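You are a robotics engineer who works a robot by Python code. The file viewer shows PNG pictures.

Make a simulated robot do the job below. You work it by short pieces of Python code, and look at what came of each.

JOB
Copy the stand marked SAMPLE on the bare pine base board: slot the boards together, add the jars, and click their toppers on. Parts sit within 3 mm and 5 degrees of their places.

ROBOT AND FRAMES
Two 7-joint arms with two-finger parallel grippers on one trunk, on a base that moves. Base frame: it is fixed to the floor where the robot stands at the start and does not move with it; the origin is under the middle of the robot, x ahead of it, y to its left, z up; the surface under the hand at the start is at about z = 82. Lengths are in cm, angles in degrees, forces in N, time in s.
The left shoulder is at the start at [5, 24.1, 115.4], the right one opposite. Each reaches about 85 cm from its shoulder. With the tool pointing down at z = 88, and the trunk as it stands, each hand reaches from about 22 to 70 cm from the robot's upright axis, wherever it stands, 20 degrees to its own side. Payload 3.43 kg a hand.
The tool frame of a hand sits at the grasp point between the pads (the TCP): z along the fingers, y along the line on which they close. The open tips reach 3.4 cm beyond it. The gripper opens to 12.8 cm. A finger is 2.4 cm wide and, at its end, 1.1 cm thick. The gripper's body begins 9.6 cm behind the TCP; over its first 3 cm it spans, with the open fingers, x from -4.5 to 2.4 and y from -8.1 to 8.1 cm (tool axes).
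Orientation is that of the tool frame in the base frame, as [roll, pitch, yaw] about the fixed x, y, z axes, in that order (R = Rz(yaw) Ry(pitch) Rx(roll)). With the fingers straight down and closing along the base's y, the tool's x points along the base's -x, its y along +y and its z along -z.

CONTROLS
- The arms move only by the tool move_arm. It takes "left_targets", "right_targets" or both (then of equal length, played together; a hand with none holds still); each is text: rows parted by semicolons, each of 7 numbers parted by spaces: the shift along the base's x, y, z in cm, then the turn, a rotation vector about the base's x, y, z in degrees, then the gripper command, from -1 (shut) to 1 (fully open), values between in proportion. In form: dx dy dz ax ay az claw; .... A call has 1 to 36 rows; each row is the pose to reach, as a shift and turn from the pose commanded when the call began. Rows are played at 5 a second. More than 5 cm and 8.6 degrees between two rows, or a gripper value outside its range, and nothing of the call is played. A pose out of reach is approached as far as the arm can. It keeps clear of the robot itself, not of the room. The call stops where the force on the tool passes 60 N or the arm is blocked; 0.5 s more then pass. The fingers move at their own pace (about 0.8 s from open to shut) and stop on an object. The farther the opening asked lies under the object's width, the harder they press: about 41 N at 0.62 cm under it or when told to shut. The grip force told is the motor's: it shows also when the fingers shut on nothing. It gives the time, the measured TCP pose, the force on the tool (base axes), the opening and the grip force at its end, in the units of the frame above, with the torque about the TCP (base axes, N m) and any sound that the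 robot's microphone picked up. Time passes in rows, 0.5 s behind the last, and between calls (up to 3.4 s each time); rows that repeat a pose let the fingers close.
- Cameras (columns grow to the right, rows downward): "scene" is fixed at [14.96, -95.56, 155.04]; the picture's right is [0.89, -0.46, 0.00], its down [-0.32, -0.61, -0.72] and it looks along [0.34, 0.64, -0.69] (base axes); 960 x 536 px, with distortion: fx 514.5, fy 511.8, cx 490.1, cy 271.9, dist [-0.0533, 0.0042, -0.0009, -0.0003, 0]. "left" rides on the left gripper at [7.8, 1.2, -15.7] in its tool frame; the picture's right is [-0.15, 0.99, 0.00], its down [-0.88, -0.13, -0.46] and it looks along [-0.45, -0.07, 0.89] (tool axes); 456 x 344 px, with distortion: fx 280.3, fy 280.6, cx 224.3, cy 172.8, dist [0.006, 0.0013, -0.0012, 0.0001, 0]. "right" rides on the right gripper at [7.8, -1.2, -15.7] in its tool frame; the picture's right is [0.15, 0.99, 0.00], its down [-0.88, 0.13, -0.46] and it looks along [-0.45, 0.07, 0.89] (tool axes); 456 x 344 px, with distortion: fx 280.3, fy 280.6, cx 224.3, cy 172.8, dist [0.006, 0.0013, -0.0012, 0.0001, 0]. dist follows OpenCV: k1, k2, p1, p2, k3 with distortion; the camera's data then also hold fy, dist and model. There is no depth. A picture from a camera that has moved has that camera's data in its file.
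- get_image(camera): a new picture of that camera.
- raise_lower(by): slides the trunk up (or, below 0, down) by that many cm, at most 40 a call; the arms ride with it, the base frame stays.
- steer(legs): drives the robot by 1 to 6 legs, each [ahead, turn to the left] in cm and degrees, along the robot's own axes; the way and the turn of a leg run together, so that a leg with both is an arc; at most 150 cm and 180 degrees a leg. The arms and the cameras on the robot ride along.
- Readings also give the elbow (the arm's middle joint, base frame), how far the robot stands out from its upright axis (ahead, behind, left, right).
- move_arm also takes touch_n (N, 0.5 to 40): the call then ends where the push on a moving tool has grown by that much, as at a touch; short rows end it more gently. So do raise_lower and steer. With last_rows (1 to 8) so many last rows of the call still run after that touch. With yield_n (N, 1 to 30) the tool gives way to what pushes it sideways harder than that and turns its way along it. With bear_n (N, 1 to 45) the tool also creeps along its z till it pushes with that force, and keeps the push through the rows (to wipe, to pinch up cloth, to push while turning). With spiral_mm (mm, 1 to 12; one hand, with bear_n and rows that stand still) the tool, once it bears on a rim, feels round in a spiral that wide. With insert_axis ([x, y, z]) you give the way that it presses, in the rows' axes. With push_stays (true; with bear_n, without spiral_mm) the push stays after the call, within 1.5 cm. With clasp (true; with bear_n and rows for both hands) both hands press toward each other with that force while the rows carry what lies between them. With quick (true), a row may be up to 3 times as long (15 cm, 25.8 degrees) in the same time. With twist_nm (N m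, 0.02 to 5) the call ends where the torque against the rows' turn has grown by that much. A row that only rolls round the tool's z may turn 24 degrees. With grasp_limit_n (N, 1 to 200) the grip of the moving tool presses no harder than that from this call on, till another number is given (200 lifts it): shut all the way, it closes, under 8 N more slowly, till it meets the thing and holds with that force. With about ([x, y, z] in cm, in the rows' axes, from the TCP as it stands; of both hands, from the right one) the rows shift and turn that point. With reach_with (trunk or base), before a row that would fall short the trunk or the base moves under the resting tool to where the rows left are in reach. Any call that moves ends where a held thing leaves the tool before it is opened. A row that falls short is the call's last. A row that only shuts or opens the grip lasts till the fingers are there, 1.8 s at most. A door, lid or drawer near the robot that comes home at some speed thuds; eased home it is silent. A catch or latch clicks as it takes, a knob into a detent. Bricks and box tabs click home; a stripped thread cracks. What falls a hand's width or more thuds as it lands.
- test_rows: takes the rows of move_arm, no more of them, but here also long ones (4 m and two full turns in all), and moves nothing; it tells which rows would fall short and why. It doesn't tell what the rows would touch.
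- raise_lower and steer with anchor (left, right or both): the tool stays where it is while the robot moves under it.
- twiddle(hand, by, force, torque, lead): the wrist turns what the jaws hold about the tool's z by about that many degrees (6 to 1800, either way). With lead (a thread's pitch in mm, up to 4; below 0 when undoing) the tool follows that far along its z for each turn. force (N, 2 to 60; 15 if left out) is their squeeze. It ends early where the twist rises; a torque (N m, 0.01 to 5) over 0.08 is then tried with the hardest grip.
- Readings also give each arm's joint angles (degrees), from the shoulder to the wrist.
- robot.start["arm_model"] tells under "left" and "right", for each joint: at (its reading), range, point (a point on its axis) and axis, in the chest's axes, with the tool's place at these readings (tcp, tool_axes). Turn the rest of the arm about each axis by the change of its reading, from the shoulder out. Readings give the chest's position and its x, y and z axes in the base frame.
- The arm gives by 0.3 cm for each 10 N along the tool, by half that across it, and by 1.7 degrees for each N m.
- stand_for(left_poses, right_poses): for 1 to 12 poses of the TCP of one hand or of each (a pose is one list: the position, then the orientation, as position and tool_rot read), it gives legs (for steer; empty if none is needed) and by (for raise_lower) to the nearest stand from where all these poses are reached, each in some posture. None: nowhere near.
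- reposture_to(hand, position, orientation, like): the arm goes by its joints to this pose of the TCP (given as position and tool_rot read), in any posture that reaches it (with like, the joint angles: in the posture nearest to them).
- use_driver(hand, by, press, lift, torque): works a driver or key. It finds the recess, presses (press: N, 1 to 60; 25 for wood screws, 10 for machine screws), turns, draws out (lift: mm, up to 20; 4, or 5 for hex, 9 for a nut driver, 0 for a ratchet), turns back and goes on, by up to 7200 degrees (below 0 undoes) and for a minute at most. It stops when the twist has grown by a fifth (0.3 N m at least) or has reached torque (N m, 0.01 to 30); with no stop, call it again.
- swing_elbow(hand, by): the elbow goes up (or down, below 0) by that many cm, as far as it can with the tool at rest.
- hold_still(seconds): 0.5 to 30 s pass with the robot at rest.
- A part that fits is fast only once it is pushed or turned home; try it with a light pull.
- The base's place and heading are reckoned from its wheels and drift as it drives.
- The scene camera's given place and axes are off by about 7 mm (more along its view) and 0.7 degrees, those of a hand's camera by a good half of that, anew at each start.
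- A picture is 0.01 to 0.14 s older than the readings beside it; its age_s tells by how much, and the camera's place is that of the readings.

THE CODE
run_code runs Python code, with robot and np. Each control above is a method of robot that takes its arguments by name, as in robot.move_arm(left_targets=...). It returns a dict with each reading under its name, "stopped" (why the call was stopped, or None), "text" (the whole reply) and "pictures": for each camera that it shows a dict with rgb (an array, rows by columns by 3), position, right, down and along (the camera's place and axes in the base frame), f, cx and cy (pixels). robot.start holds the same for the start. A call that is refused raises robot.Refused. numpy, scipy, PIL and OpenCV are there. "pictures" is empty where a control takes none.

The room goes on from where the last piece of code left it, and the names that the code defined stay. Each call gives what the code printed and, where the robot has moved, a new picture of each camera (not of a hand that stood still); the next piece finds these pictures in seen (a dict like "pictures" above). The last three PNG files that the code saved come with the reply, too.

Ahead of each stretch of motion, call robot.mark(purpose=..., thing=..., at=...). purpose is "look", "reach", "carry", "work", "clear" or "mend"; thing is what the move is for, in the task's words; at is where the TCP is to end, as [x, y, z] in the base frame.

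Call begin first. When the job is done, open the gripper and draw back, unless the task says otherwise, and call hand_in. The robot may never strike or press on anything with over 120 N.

Request:
begin()

```text
The code runs in /workdir/runs/start0.
t: 0.0
left_position: [36.94, 4.49, 116.54]
left_tool_rot: [179.9, -0.1, -180.0]
left_ft_force: [0.2, 0.7, 0.1]
left_moment: [0.03, 0.05, 0.03]
left_finger_gap: 12.79
left_finger_force: 0.1
left_joint angles: [111.4, 16.9, -69.1, 92.9, 114.0, -114.4, 85.1]
left_elbow: [32.82, 31.27, 127.09]
right_position: [40.52, -31.24, 112.92]
right_tool_rot: [-180.0, 0.0, 180.0]
right_ft_force: [0.5, -0.4, -0.1]
right_moment: [0.02, -0.04, 0.03]
right_finger_gap: 12.8
right_finger_force: 0.0
right_joint angles: [-22.4, 131.7, 38.8, 100.7, -51.0, 91.1, -146.7]
right_elbow: [14.3, -46.35, 134.97]
trunk travel left (down, up): [-32.5, 7.6]
robot x, y, heading: [0.22, -0.21, -0.0]
stands out: [45.3, 28.0, 37.8, 53.9]
chest position: [-0.02, 0.02, 115.42]
chest axes: [[1.0, 0.0, 0.0], [0.0, 1.0, 0.0], [0.0, 0.0, 1.0]]
at 0 s; pictures: scene, right, left
```

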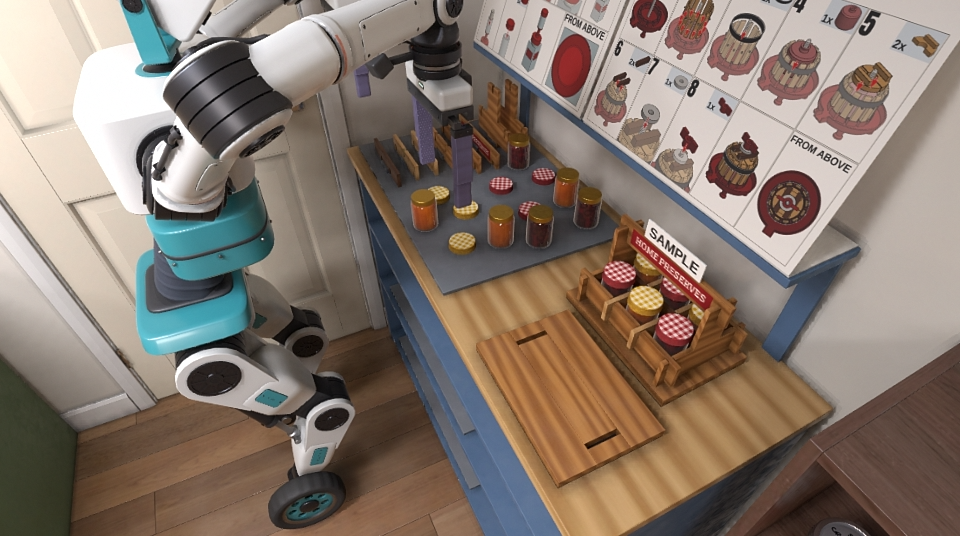

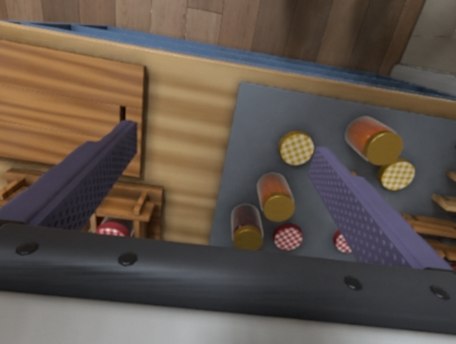

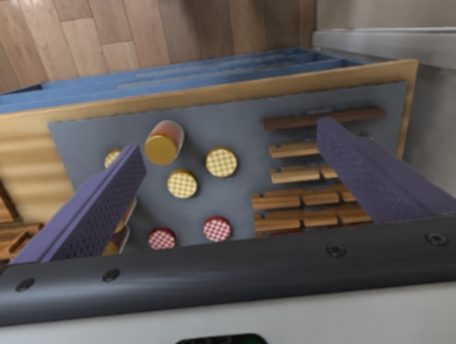

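```python
import cv2, pickle
from PIL import Image
S=robot.start
print(S.keys())
for k,p in S['pictures'].items():
    print(k,{a:(b if a!='rgb' else b.shape) for a,b in p.items()})
    Image.fromarray(p['rgb']).save(f'start_{k}.png')
print(S['arm_model'])
def crop(rgb,x0,y0,x1,y1,s,name):
    im=cv2.resize(rgb[y0:y1,x0:x1],None,fx=s,fy=s,interpolation=cv2.INTER_CUBIC)
    Image.fromarray(im).save(name)
r=S['pictures']['scene']['rgb']
crop(r,550,200,770,420,5,'a.png')
crop(r,340,60,630,310,4,'b.png')
crop(r,460,0,960,300,2.5,'c.png')
```

```text
dict_keys(['stopped', 'text', 't', 'left_position', 'left_tool_rot', 'left_ft_force', 'left_moment', 'left_finger_gap', 'left_finger_force', 'left_joint angles', 'left_elbow', 'right_position', 'right_tool_rot', 'right_ft_force', 'right_moment', 'right_finger_gap', 'right_finger_force', 'right_joint angles', 'right_elbow', 'trunk travel left (down, up)', 'robot x, y, heading', 'stands out', 'chest position', 'chest axes', 'pictures', 'arm_model'])
scene {'position': array([ 14.96, -95.56, 155.04]), 'right': array([ 0.8855, -0.4647,  0.    ]), 'down': array([-0.3216, -0.6128, -0.7218]), 'along': array([ 0.3354,  0.6391, -0.6921]), 'f': 514.5, 'cx': 490.1, 'cy': 271.9, 'fy': 511.8, 'dist': array([-0.0533,  0.0042, -0.0009, -0.0003,  0.    ]), 'model': 'radial', 'age_s': 0.071, 'rgb': (536, 960, 3)}
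right {'position': array([ 32.82, -32.59, 128.63]), 'right': array([-0.1457,  0.9893, -0.0011]), 'down': array([0.8795, 0.13  , 0.4578]), 'along': array([ 0.453 ,  0.0656, -0.8891]), 'f': 280.3, 'cx': 224.3, 'cy': 172.8, 'fy': 280.6, 'dist': array([ 0.006 ,  0.0013, -0.0012,  0.0001,  0.    ]), 'model': 'radial', 'age_s': 0.078, 'rgb': (344, 456, 3)}
left {'position': array([ 29.21,   5.75, 132.26]), 'right': array([1.451e-01, 9.894e-01, 4.000e-04]), 'down': array([ 0.8809, -0.1293,  0.4553]), 'along': array([ 0.4504, -0.0657, -0.8904]), 'f': 280.3, 'cx': 224.3, 'cy': 172.8, 'fy': 280.6, 'dist': array([ 0.006 ,  0.0013, -0.0012,  0.0001,  0.    ]), 'model': 'radial', 'age_s': 0.067, 'rgb': (344, 456, 3)}
{'left': {'at': [111.39, 16.89, -69.12, 92.88, 113.98, -114.36, 85.13], 'range': [[-66.0, 170.0], [-23.0, 147.0], [-147.0, 147.0], [2.0, 144.0], [-164.0, 164.0], [-115.0, 115.0], [-172.0, 172.0]], 'point': [[5.0, 17.68, 0.0], [5.0, 24.12, 0.0], [13.29, 26.82, 3.24], [32.87, 31.33, 11.68], [35.41, 23.11, 16.38], [36.99, 4.6, 24.8], [36.99, 4.59, 19.3]], 'axis': [[0.0, -1.0, 0.0], [-0.3646, 0.0, 0.9312], [-0.891, -0.2905, -0.3489], [0.4371, -0.341, -0.8323], [-0.0778, 0.9075, -0.4127], [-0.9963, -0.0854, 0.0], [0.0, 0.0003, 1.0]], 'slides': [False, False, False, False, False, False, False], 'tcp': [36.99, 4.59, 1.2], 'tool_axes': [[-1.0, -0.0005, 0.0], [-0.0005, 1.0, -0.0003], [0.0, -0.0003, -1.0]]}, 'right': {'at': [-22.38, 131.69, 38.81, 100.7, -50.98, 91.1, -146.7], 'range': [[-66.0, 170.0], [-23.0, 147.0], [-147.0, 147.0], [2.0, 144.0], [-164.0, 164.0], [-115.0, 115.0], [-172.0, 172.0]], 'point': [[5.0, -17.67, 0.0], [5.0, -24.11, 0.0], [7.36, -31.06, 5.72], [14.65, -46.43, 19.34], [23.51, -42.48, 20.78], [40.56, -31.29, 21.18], [40.56, -31.29, 15.68]], 'axis': [[0.0,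 -1.0, 0.0], [-0.9247, 0.0, 0.3807], [0.2532, -0.7467, 0.6151], [-0.358, 0.5183, 0.7767], [0.8361, 0.5483, 0.0194], [-0.5484, 0.8362, -0.0002], [0.0003, 0.0, -1.0]], 'slides': [False, False, False, False, False, False, False], 'tcp': [40.57, -31.29, -2.42], 'tool_axes': [[-1.0, 0.0008, -0.0003], [0.0008, 1.0, 0.0], [0.0003, 0.0, -1.0]]}}
at 0 s; pictures: a.png, b.png, c.png
```

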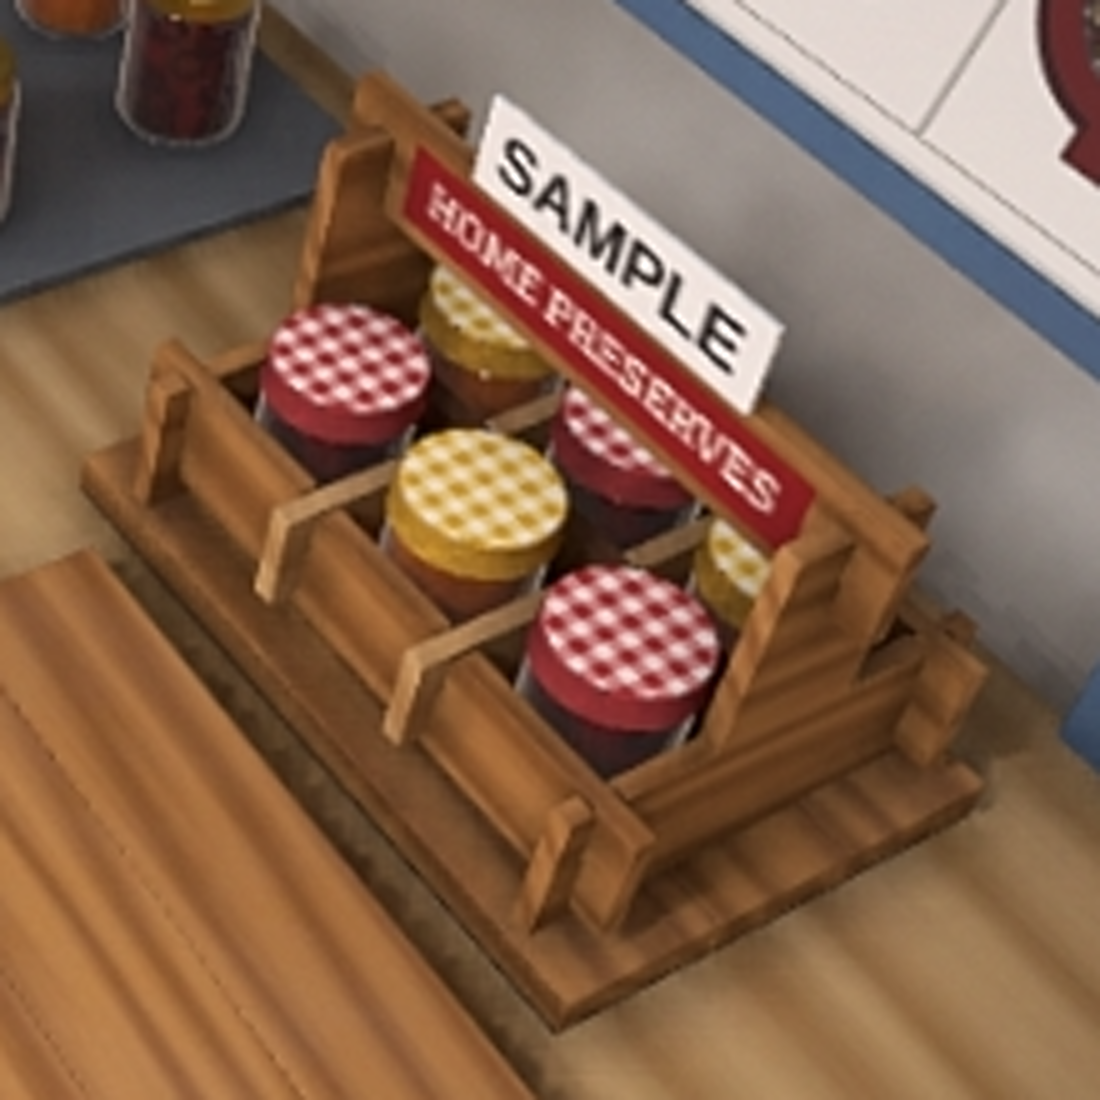

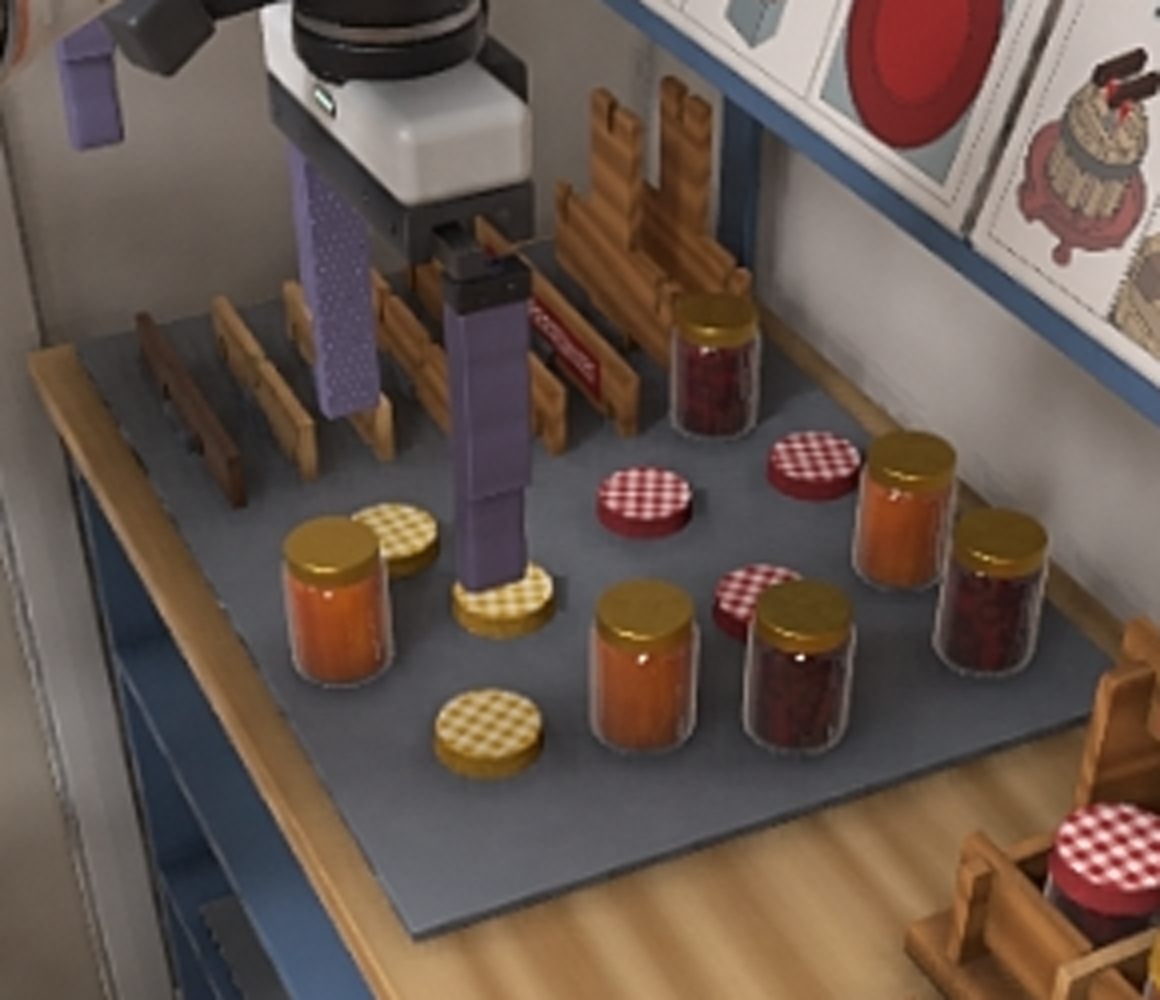

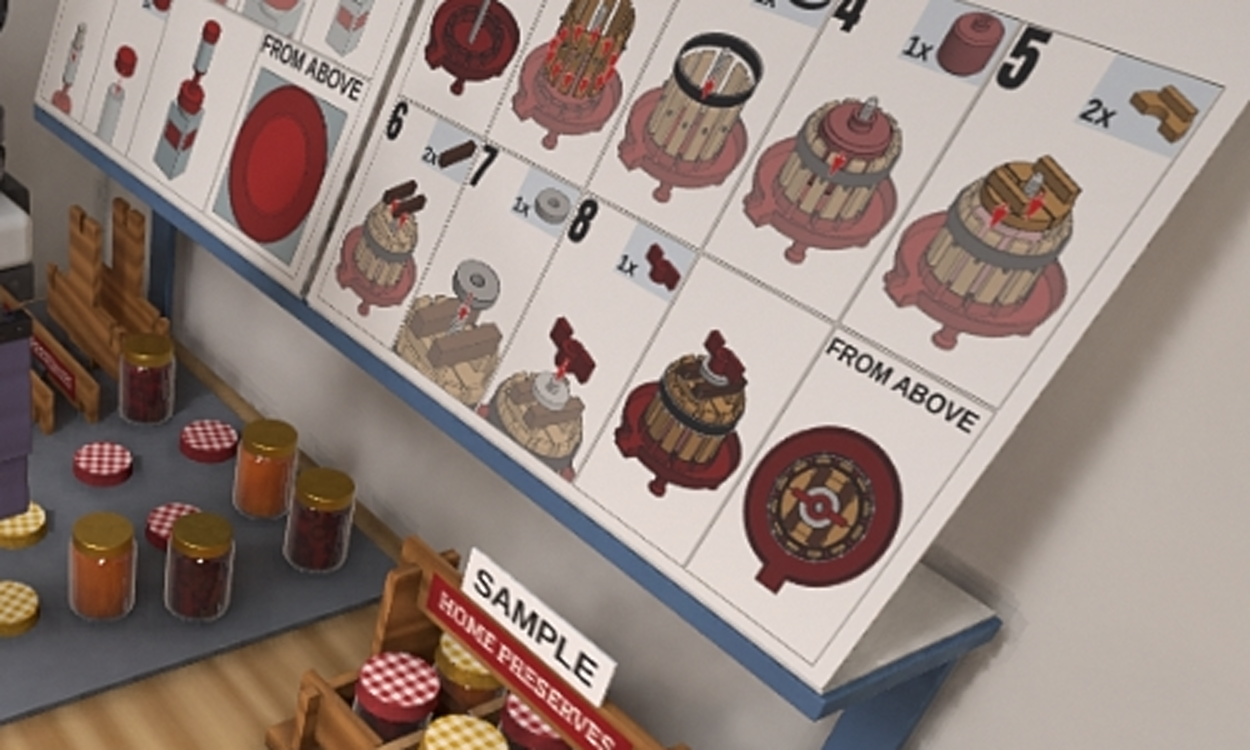

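```python
from scipy.spatial.transform import Rotation as Rot
def Kd(p):
    return np.array([[p['f'],0,p['cx']],[0,p['fy'],p['cy']],[0,0,1.]]),np.array(p['dist'],float)
def Rc(p):
    return np.array([p['right'],p['down'],p['along']],float)
def ray(p,u,v):
    K,d=Kd(p)
    x=cv2.undistortPoints(np.array([[[u,v]]],float),K,d)[0,0]
    r=Rc(p).T@np.array([x[0],x[1],1.])
    return r/np.linalg.norm(r)
def bp(p,u,v,z,ax=2):
    r=ray(p,u,v);o=np.array(p['position'],float)
    return o+r*(z-o[ax])/r[ax]
def proj(p,P):
    P=np.atleast_2d(np.array(P,float));K,d=Kd(p)
    c=(P-np.array(p['position']))@Rc(p).T
    uv,_=cv2.projectPoints(c,np.zeros(3),np.zeros(3),K,d)
    return uv[:,0,:]
def tri(obs):
    A=np.zeros((3,3));b=np.zeros(3)
    for p,u,v in obs:
        r=ray(p,u,v);M=np.eye(3)-np.outer(r,r);A+=M;b+=M@np.array(p['position'])
    X=np.linalg.solve(A,b)
    return X,[np.round(proj(p,X)[0]-[u,v],1) for p,u,v in obs]
def zoom(p,x0,y0,x1,y1,s,name,grid=10,pts=None,lines=None,gain=1.0):
    rgb=p['rgb'] if isinstance(p,dict) else p
    im=cv2.resize(rgb[y0:y1,x0:x1],None,fx=s,fy=s,interpolation=cv2.INTER_CUBIC)
    if gain!=1.0: im=np.clip(255*(im/255.)**(1/gain),0,255).astype(np.uint8)
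    im=np.ascontiguousarray(im)
    f=lambda u,v:(int(round((u-x0+.5)*s-.5)),int(round((v-y0+.5)*s-.5)))
    if grid:
        for u in range((x0//grid+1)*grid,x1,grid):
            a=f(u,y0)[0];cv2.line(im,(a,0),(a,8),(0,255,255),1)
            if u%(2*grid)==0: cv2.putText(im,str(u),(a-12,20),0,.4,(0,255,255),1)
        for v in range((y0//grid+1)*grid,y1,grid):
            a=f(x0,v)[1];cv2.line(im,(0,a),(8,a),(0,255,255),1)
            if v%(2*grid)==0: cv2.putText(im,str(v),(10,a+4),0,.4,(0,255,255),1)
    if pts is not None:
        for u,v in pts: cv2.circle(im,f(u,v),2,(0,255,0),-1)
    if lines is not None:
        for (u,v),(u2,v2) in lines: cv2.line(im,f(u,v),f(u2,v2),(0,255,0),1,cv2.LINE_AA)
    Image.fromarray(im).save(name)
P0=S['pictures']
zoom(P0['left'],228,60,456,270,5,'a.png')
zoom(P0['right'],0,20,228,260,5,'b.png')
def topview(p,z,x0,x1,y0,y1,s,name,gain=1.0):
    xs=np.arange(x1,x0,-1/s);ys=np.arange(y1,y0,-1/s)
    Y,X=np.meshgrid(ys,xs)
    uv=proj(p,np.stack([X.ravel(),Y.ravel(),np.full(X.size,z)],1)).reshape(X.shape+(2,)).astype(np.float32)
    im=cv2.remap(p['rgb'],uv[...,0],uv[...,1],cv2.INTER_CUBIC)
    if gain!=1.0: im=np.clip(255*(im/255.)**(1/gain),0,255).astype(np.uint8)
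    st=5 if (y1-y0)>25 else 1
    for x in range(int(np.ceil(x0/st))*st,int(x1)+1,st):
        a=int((x1-x)*s);cv2.line(im,(0,a),(8,a),(0,255,255),1);cv2.putText(im,str(x),(10,a+4),0,.4,(0,255,255),1)
    for y in range(int(np.ceil(y0/st))*st,int(y1)+1,st):
        a=int((y1-y)*s);cv2.line(im,(a,0),(a,8),(0,255,255),1);cv2.putText(im,str(y),(a-10,20),0,.4,(0,255,255),1)
    if name: Image.fromarray(im).save(name)
    return im
_=topview(P0['scene'],82,25,90,-80,50,10,'c.png')
```

```text
at 0 s; pictures: a.png, b.png, c.png
```

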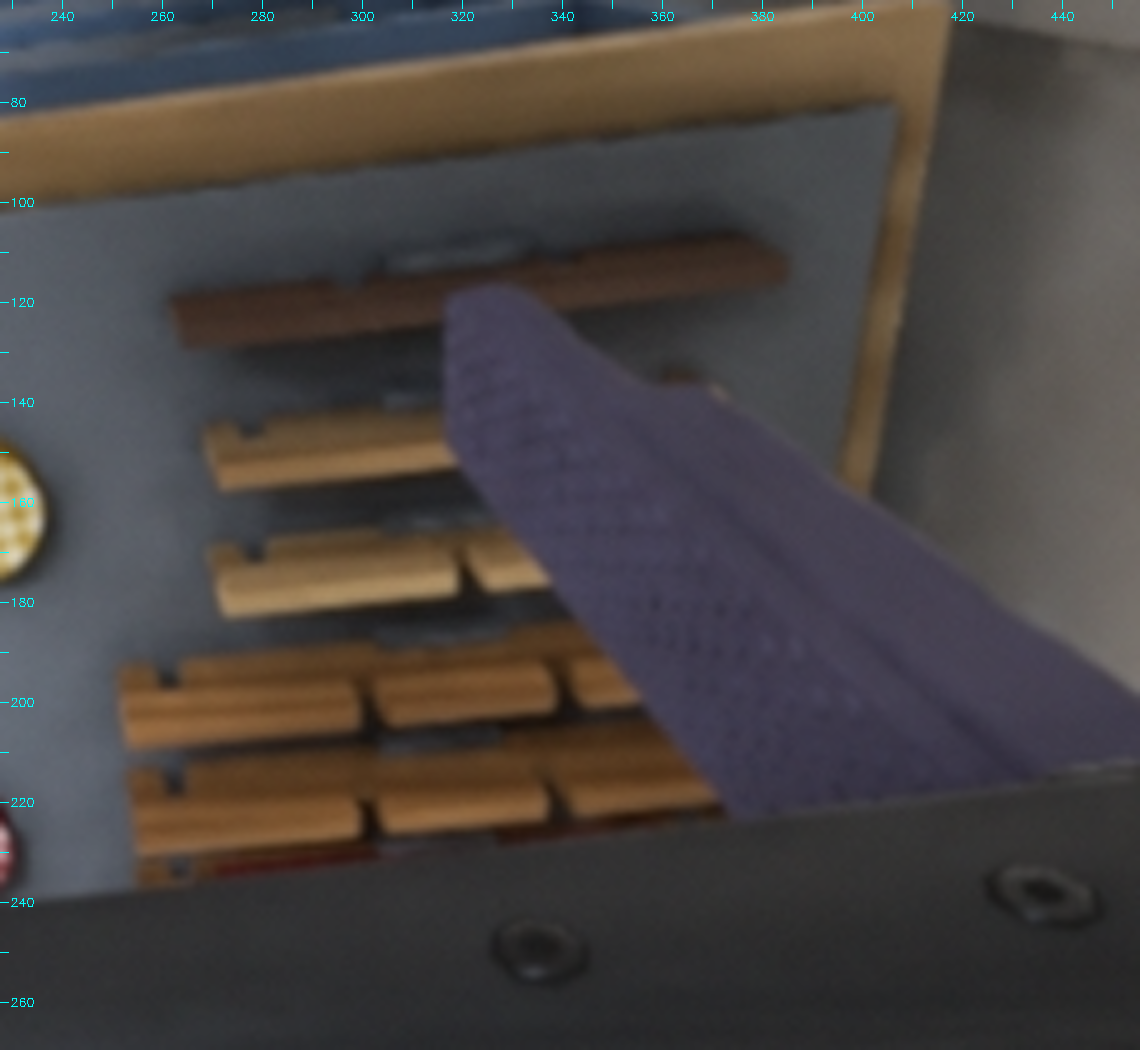

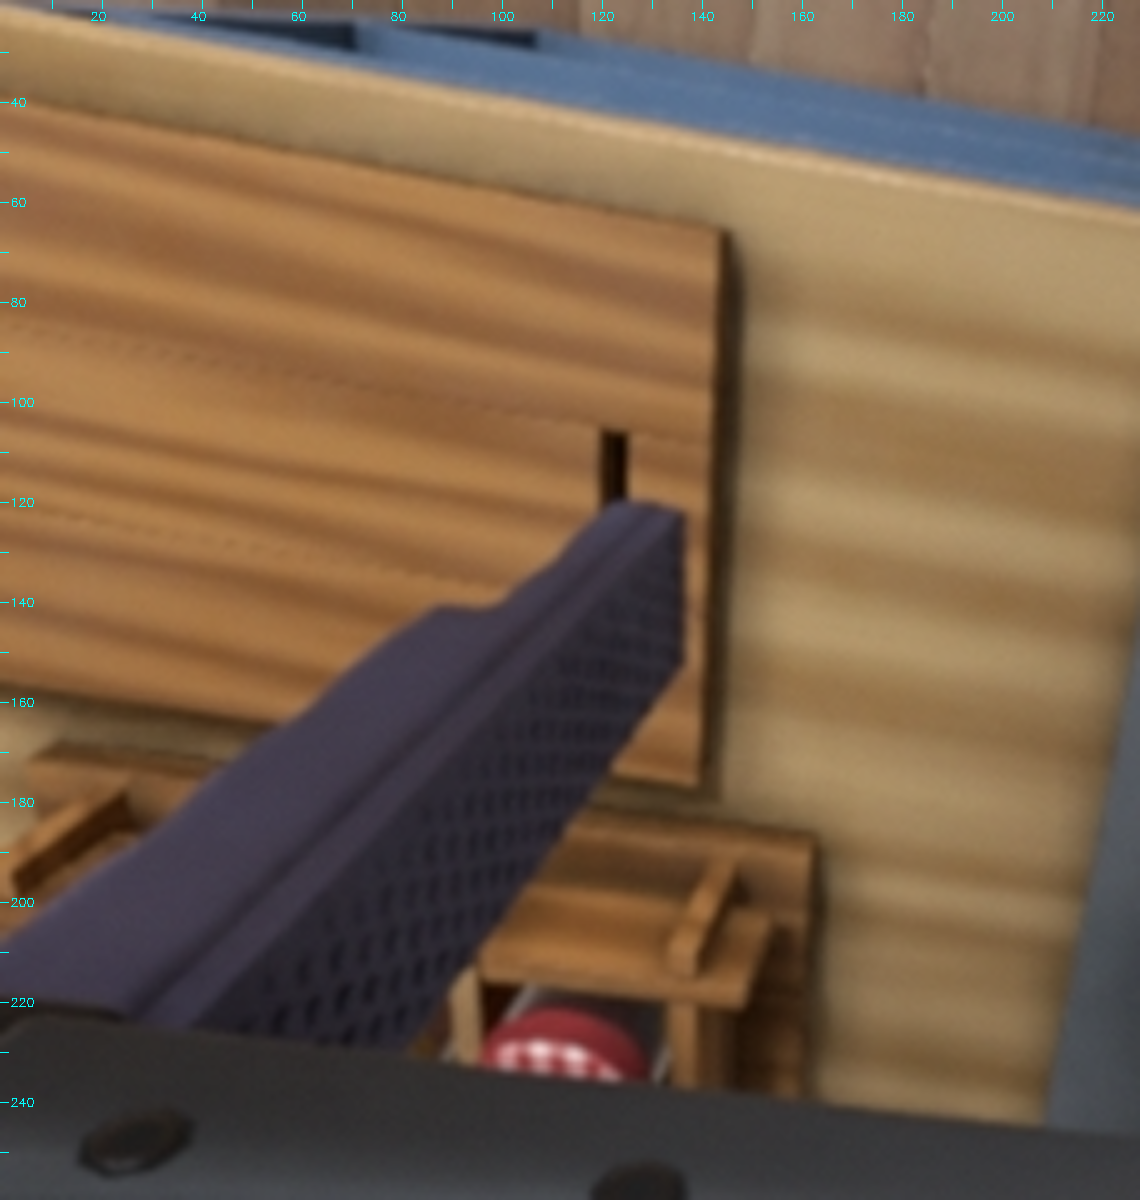

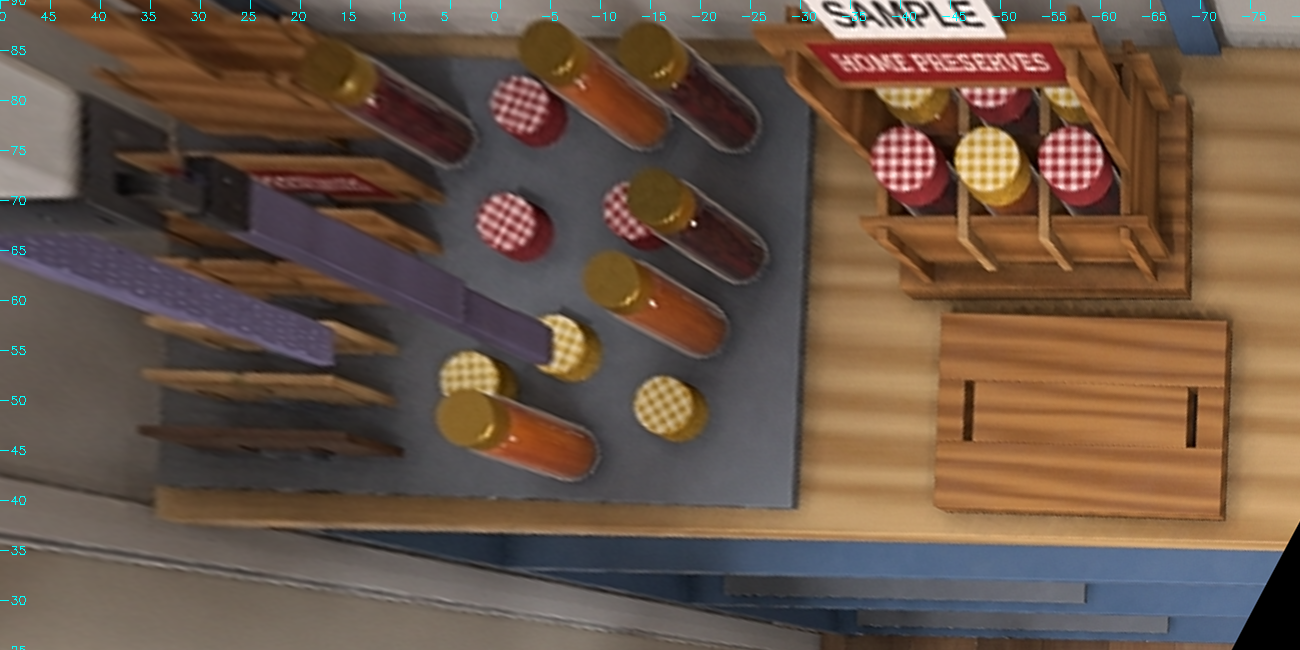

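```python
sc=P0['scene']
zoom(sc,740,200,900,440,5,'a.png')
zoom(sc,120,200,480,536,3,'b.png',grid=20,gain=1.4)
zoom(sc,440,0,600,180,6,'c.png',gain=1.3)
for nm,(u,v,z) in dict(tabFR=(565,535,82),tabBR=(832,408,82),tabFL=(347,149,82),wheel=(308,527,0),wheelL=(305,375,0),doorbot=(375,332,0),doorbot2=(80,430,0),wall=(70,530,0),cab=(392,335,0),cab2=(480,535,0)).items():
    print(nm,bp(sc,u,v,z).round(1))
```

```text
tabFR [ 35.3 -78.5  82. ]
tabBR [ 85. -83.  82.]
tabFL [38.3 33.8 82. ]
wheel [ -6.8 -23.2   0. ]
wheelL [ 5.4 30.7  0. ]
doorbot [34.7 38.3  0. ]
doorbot2 [-69.4  43.1   0. ]
wall [-71.    7.1   0. ]
cab [40.  33.8  0. ]
cab2 [ 36.7 -47.9   0. ]
at 0 s; pictures: a.png, b.png, c.png
```

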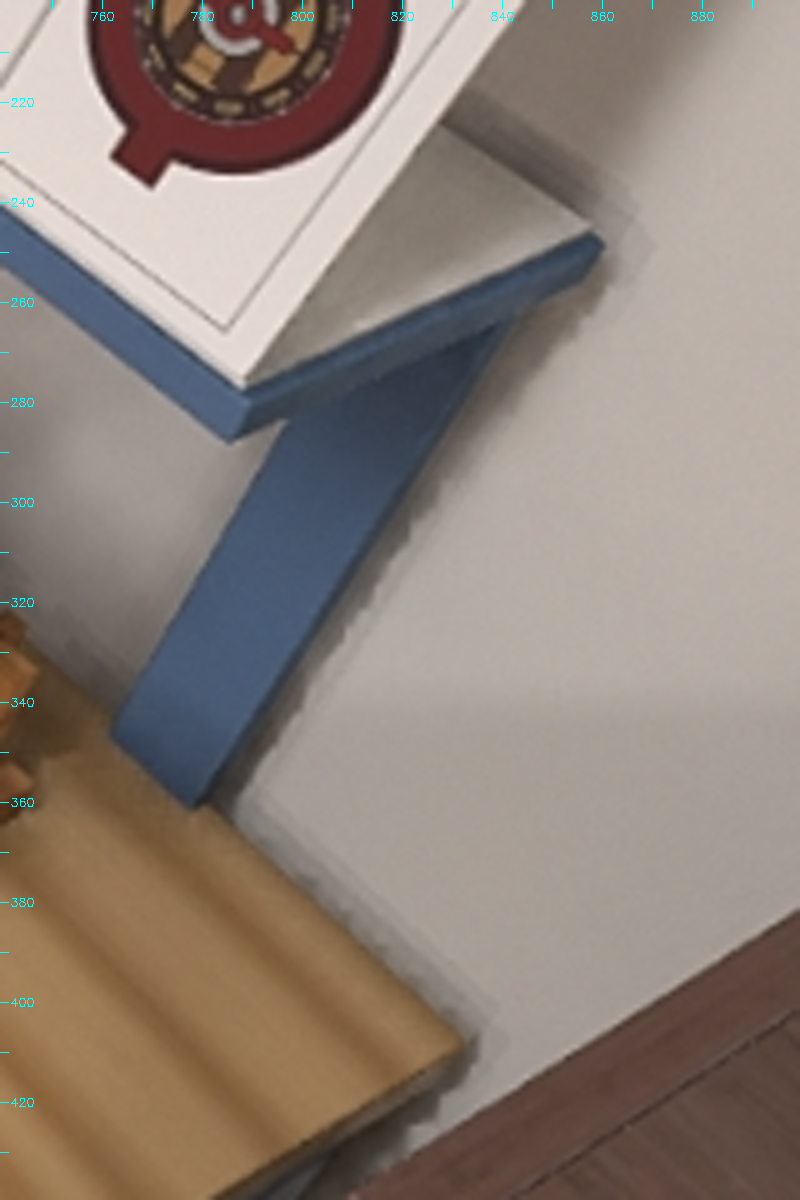

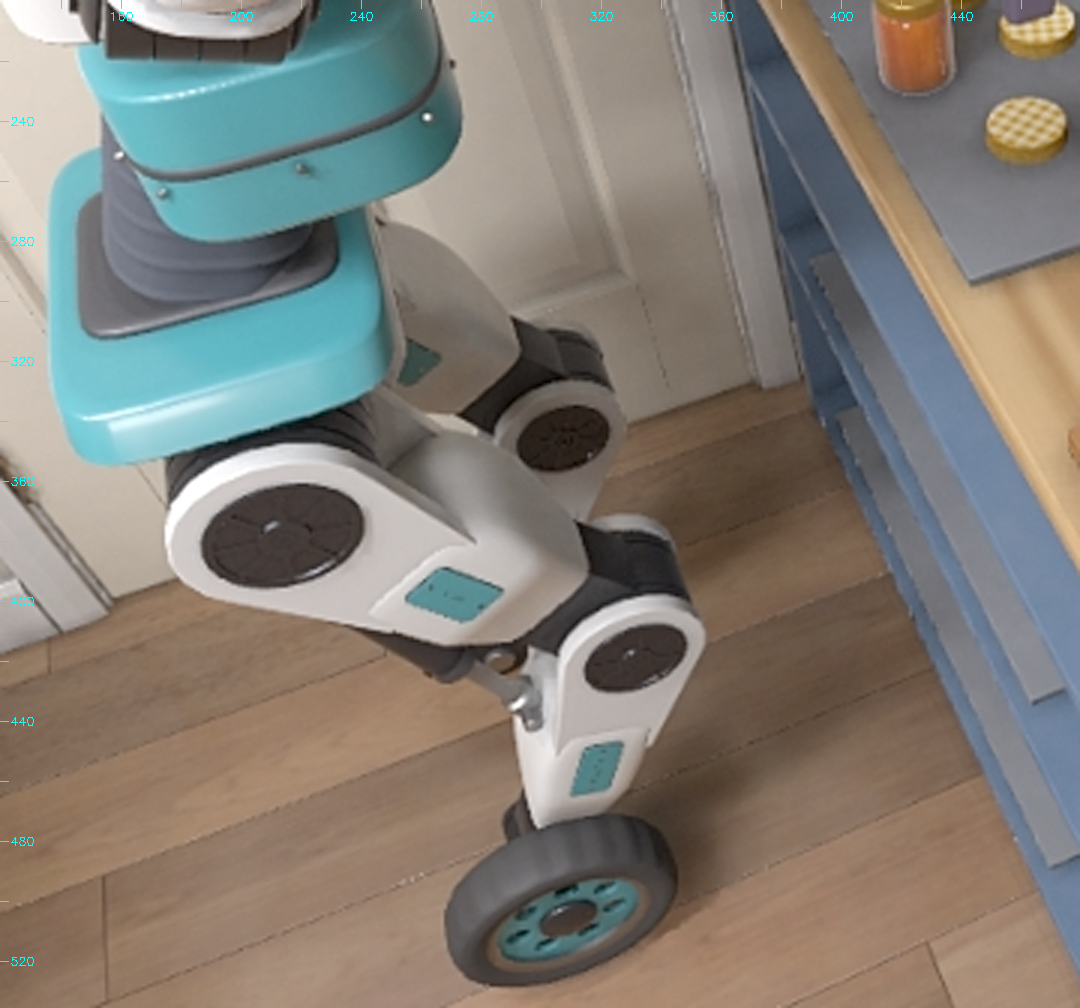

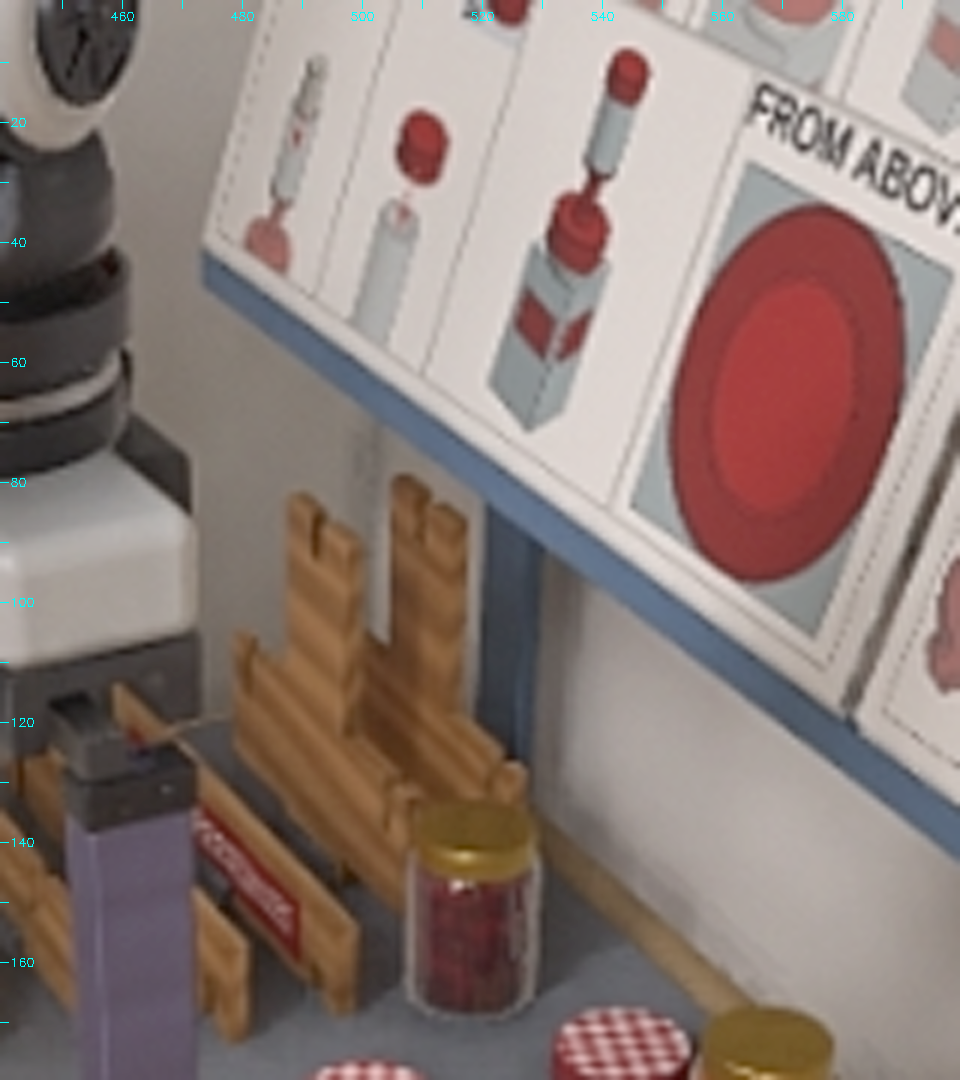

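```python
print(bp(sc,762,347,82),bp(sc,778,361,82),bp(sc,783,360,82),bp(sc,833,408,82))
for x in (84.7,85.5,86.5,87.5):
    b=bp(sc,858,246,x,0); f=bp(sc,789,278,b[2]); f2=bp(sc,785.5,288,f[0],0);g=bp(sc,473.5,42,b[2])
    print(x,b.round(1),f.round(1),f2.round(1),g.round(1), bp(sc,840,264,x,0).round(1))
# boards' feet
for nm,(u,v) in dict(dark=(399.5,186),l1=(417.5,179.5),l2=(437,175),r2=(479.5,173),sign=(497,168.5),jarback=(518.5,169)).items():
    print(nm,bp(sc,u,v,82.3).round(1))
for x in (74,75,76,77,78,79,80,81,82,83):
    print(x,bp(sc,490,82.5,x,0).round(1),bp(sc,498.5,90,x,0).round(1),'|',bp(sc,507,79.5,x,0).round(1),bp(sc,516,86,x,0).round(1))
print(robot.stand_for(left_poses=[[[48,-69,97],[180,0,180]],[[65,20,88],[180,0,180]]]))
```

```text
[ 84.65112315 -68.38523675  82.        ] [ 84.70985591 -71.97163727  82.        ] [ 85.68832758 -72.25425692  82.        ] [ 85.11818155 -83.08380528  82.        ]
84.7 [ 84.7 -72.7 109.5] [ 70.5 -72.4 109.5] [ 70.5 -72.7 107.9] [ 71.4  20.7 109.5] [ 84.7 -72.  105.5]
85.5 [ 85.5 -72.5 109. ] [ 71.1 -72.2 109. ] [ 71.1 -72.4 107.4] [ 72.1  22.1 109. ] [ 85.5 -71.7 104.9]
86.5 [ 86.5 -72.1 108.4] [ 71.9 -71.8 108.4] [ 71.9 -72.1 106.7] [ 72.9  23.7 108.4] [ 86.5 -71.4 104.2]
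87.5 [ 87.5 -71.8 107.7] [ 72.7 -71.5 107.7] [ 72.7 -71.7 106. ] [ 73.7  25.4 107.7] [ 87.5 -71.  103.5]
dark [44.7  9.5 82.3]
l1 [49.7 10.1 82.3]
l2 [54.9  9.7 82.3]
r2 [64.9  5.5 82.3]
sign [69.9  5.3 82.3]
jarback [74.7  2.5 82.3]
74 [ 74.   17.  100.1] [74.  12.4 99.9] | [ 74.    8.3 104.2] [ 74.    4.  104.3]
75 [75.  18.9 99.2] [75.  14.3 99. ] | [ 75.   10.  103.3] [ 75.    5.7 103.4]
76 [76.  20.8 98.3] [76.  16.1 98.1] | [ 76.   11.8 102.5] [ 76.    7.4 102.5]
77 [77.  22.7 97.3] [77.  17.9 97.1] | [ 77.   13.6 101.6] [ 77.    9.1 101.7]
78 [78.  24.6 96.4] [78.  19.8 96.2] | [ 78.   15.3 100.7] [ 78.   10.7 100.8]
79 [79.  26.5 95.5] [79.  21.6 95.3] | [79.  17.1 99.9] [79.  12.4 99.9]
80 [80.  28.4 94.5] [80.  23.4 94.3] | [80.  18.8 99. ] [80.  14.1 99.1]
81 [81.  30.3 93.6] [81.  25.2 93.4] | [81.  20.6 98.2] [81.  15.8 98.2]
82 [82.  32.2 92.7] [82.  27.1 92.5] | [82.  22.4 97.3] [82.  17.5 97.4]
83 [83.  34.1 91.7] [83.  28.9 91.5] | [83.  24.1 96.4] [83.  19.2 96.5]
Traceback (most recent call last):
  File "code4", line 11, in <module>
    print(robot.stand_for(left_poses=[[[48,-69,97],[180,0,180]],[[65,20,88],[180,0,180]]]))
          ~~~~~~~~~~~~~~~^^^^^^^^^^^^^^^^^^^^^^^^^^^^^^^^^^^^^^^^^^^^^^^^^^^^^^^^^^^^^^^^^
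Refused: a pose must be a list of 6 entries
at 0 s; pictures: none, as the robot has not moved
```

```python
for x in (-2,0,2): print('wheel c',bp(sc,309,505,x,0).round(1))
for y in (-20,-24,-27,-30):
    print(y,'wheel c',bp(sc,309,505,y,1).round(1),'knee c',bp(sc,331,418,y,1).round(1),'knee front',bp(sc,354,410,y,1).round(1),'hip',bp(sc,213,378,y,1).round(1))
# hand silhouette overlay
RD=np.diag([-1.,1,-1])
def Rrpy(r): return Rot.from_euler('xyz',r,degrees=True).as_matrix()
pr=np.array(S['right_position']);Rr=Rrpy(S['right_tool_rot'])
def boxlines(p,T,R,lo,hi):
    c=np.array([[x,y,z] for x in (lo[0],hi[0]) for y in (lo[1],hi[1]) for z in (lo[2],hi[2])])
    uv=proj(p,T+c@R.T)
    return [(uv[i],uv[j]) for i in range(8) for j in range(i+1,8) if bin(i^j).count('1')==1]
L=boxlines(sc,pr,Rr,[-4.5,-8.1,-12.6],[2.4,8.1,-9.6])+boxlines(sc,pr,Rr,[-1.2,-7.5,-9.6],[1.2,-6.4,3.4])+boxlines(sc,pr,Rr,[-1.2,6.4,-9.6],[1.2,7.5,3.4])
pts=proj(sc,[pr+Rr@np.array(q) for q in ([0,0,0],[0,0,-15],[0,0,-18.1],[0,0,-23.6],[7.8,-1.2,-15.7])])
zoom(sc,340,0,520,220,5,'a.png',lines=L,pts=pts,gain=1.5)
zoom(sc,340,0,520,220,5,'b.png',gain=1.5)
```

```text
wheel c [ -2.  -28.3  22.4]
wheel c [  0.  -36.2  38.1]
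wheel c [  2.  -44.2  53.7]
-20 wheel c [ -4.1 -20.    6.1] knee c [ 10.7 -20.   43. ] knee front [ 16.5 -20.   42.4] hip [ -6.6 -20.   71.5]
-24 wheel c [ -3.1 -24.   14. ] knee c [ 11. -24.  49.] knee front [ 16.4 -24.   48.4] hip [ -5.5 -24.   76. ]
-27 wheel c [ -2.3 -27.   19.9] knee c [ 11.1 -27.   53.4] knee front [ 16.3 -27.   52.9] hip [ -4.6 -27.   79.3]
-30 wheel c [ -1.6 -30.   25.8] knee c [ 11.3 -30.   57.9] knee front [ 16.3 -30.   57.3] hip [ -3.7 -30.   82.6]
at 0 s; pictures: a.png, b.png
```

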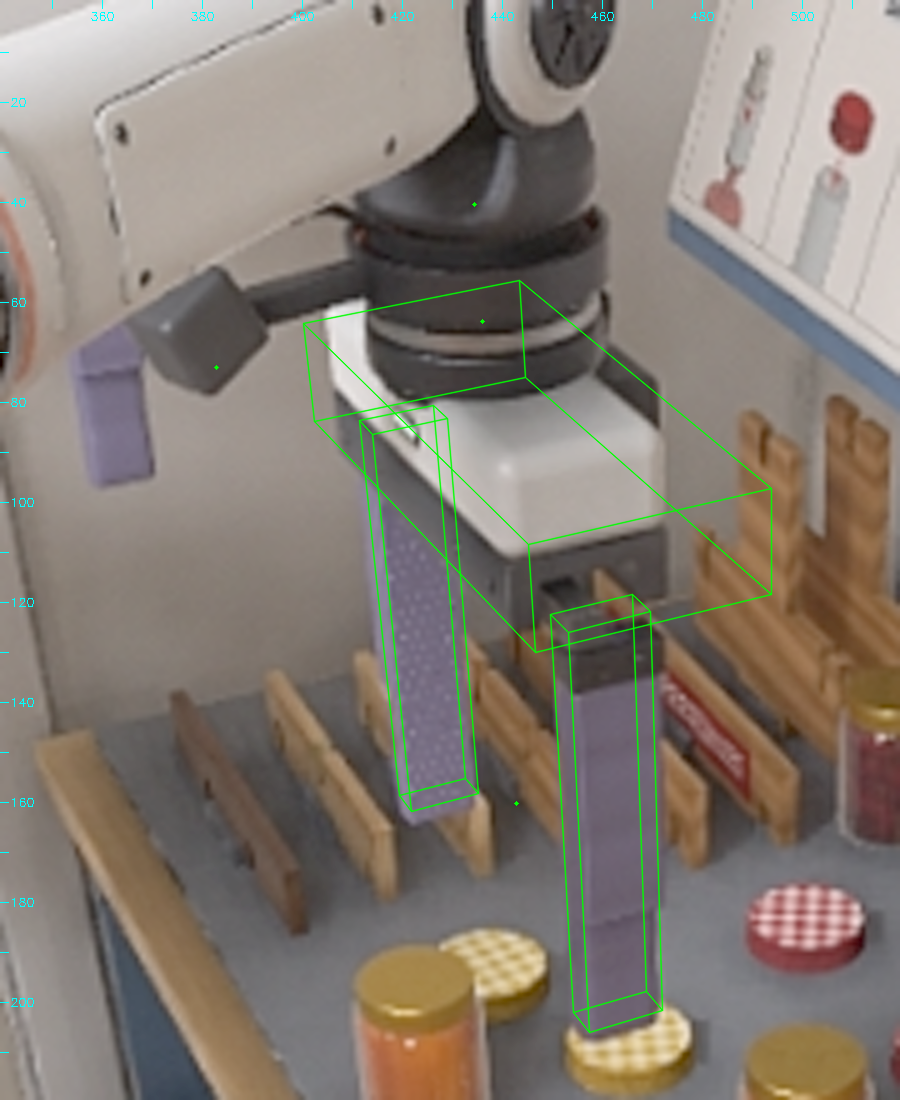

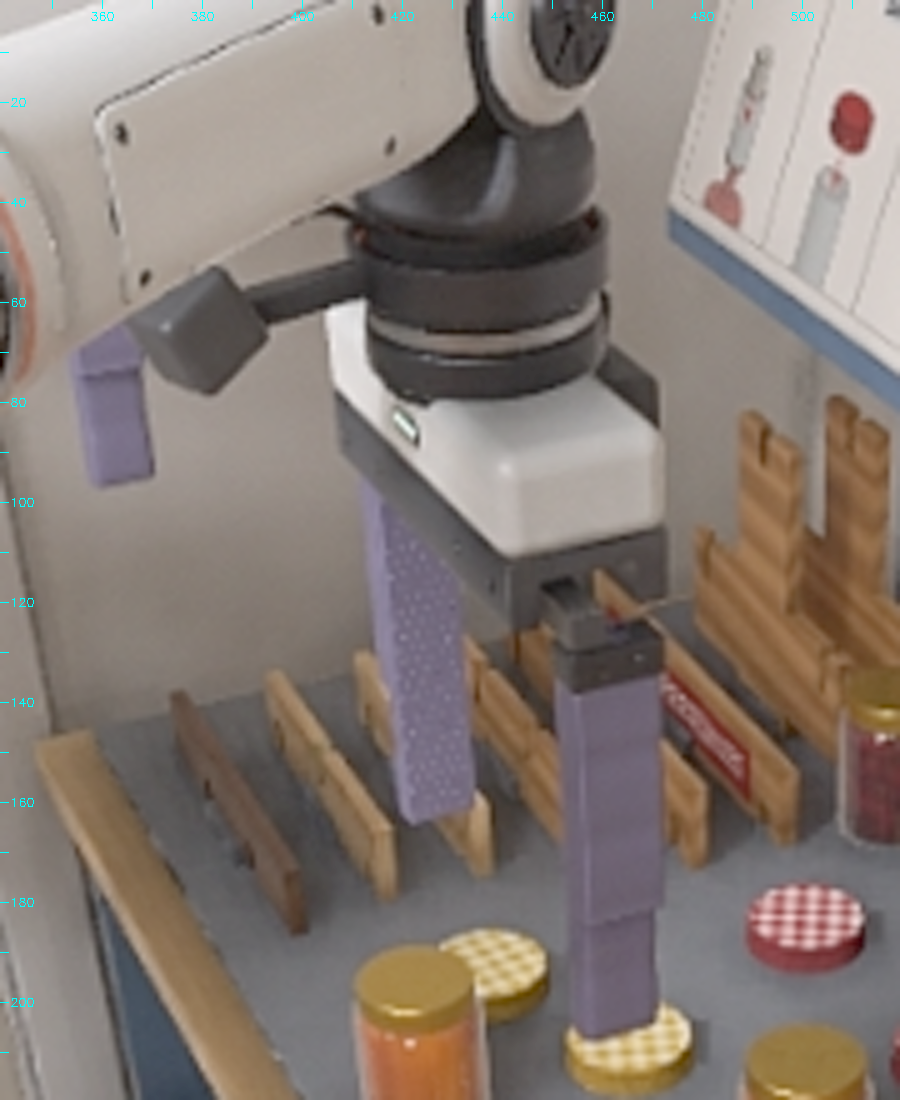

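```python
def rotv(a,deg): return Rot.from_rotvec(np.array(a)/np.linalg.norm(a)*np.radians(deg)).as_matrix()
def fk_raw(hand,q):
    m=S['arm_model'][hand];R=np.eye(3);t=np.zeros(3);pts=[];axs=[]
    for i in range(7):
        p=np.array(m['point'][i]);a=np.array(m['axis'][i])
        pts.append(R@p+t);axs.append(R@a)
        Ri=rotv(a,q[i]-m['at'][i]);t=t+R@(p-Ri@p);R=R@Ri
    return R@np.array(m['tcp'])+t,R@np.array(m['tool_axes']).T,np.array(pts),np.array(axs)
for h in('left','right'):
    o=fk_raw(h,np.zeros(7))
    print(h);[print(np.round(x,2)) for x in o]
print(fk_raw('left',S['left_joint angles'])[:2])
```

```text
left
[  5.01  24.12 -84.6 ]
[[-1.  0.  0.]
 [ 0.  1. -0.]
 [-0. -0. -1.]]
[[  5.    17.68   0.  ]
 [  5.    24.12   0.  ]
 [  4.99  24.12  -9.3 ]
 [  7.    24.12 -31.  ]
 [  5.    24.12 -40.6 ]
 [  5.    24.11 -61.  ]
 [  5.01  24.11 -66.5 ]]
[[ 0. -1.  0.]
 [ 1.  0. -0.]
 [ 0.  0.  1.]
 [-0. -1.  0.]
 [ 0.  0.  1.]
 [-0. -1.  0.]
 [-0.  0.  1.]]
right
[  5.01 -24.11 -84.6 ]
[[-1. -0.  0.]
 [-0.  1. -0.]
 [-0. -0. -1.]]
[[  5.   -17.67   0.  ]
 [  5.   -24.11   0.  ]
 [  5.01 -24.11  -9.31]
 [  7.   -24.11 -31.01]
 [  5.01 -24.1  -40.61]
 [  5.01 -24.11 -61.  ]
 [  5.01 -24.11 -66.5 ]]
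[[ 0. -1.  0.]
 [-1.  0. -0.]
 [ 0. -0. -1.]
 [ 0. -1.  0.]
 [ 0.  0. -1.]
 [ 0. -1. -0.]
 [ 0. -0. -1.]]
(array([36.97506645,  4.60793699,  1.21254754]), array([[-1.00000004e+00,  4.17459617e-04,  1.87525720e-05],
       [ 4.17462362e-04,  1.00000007e+00,  1.46468201e-04],
       [-1.88414271e-05,  1.46476035e-04, -1.00000003e+00]]))
at 0 s; pictures: none, as the robot has not moved
```

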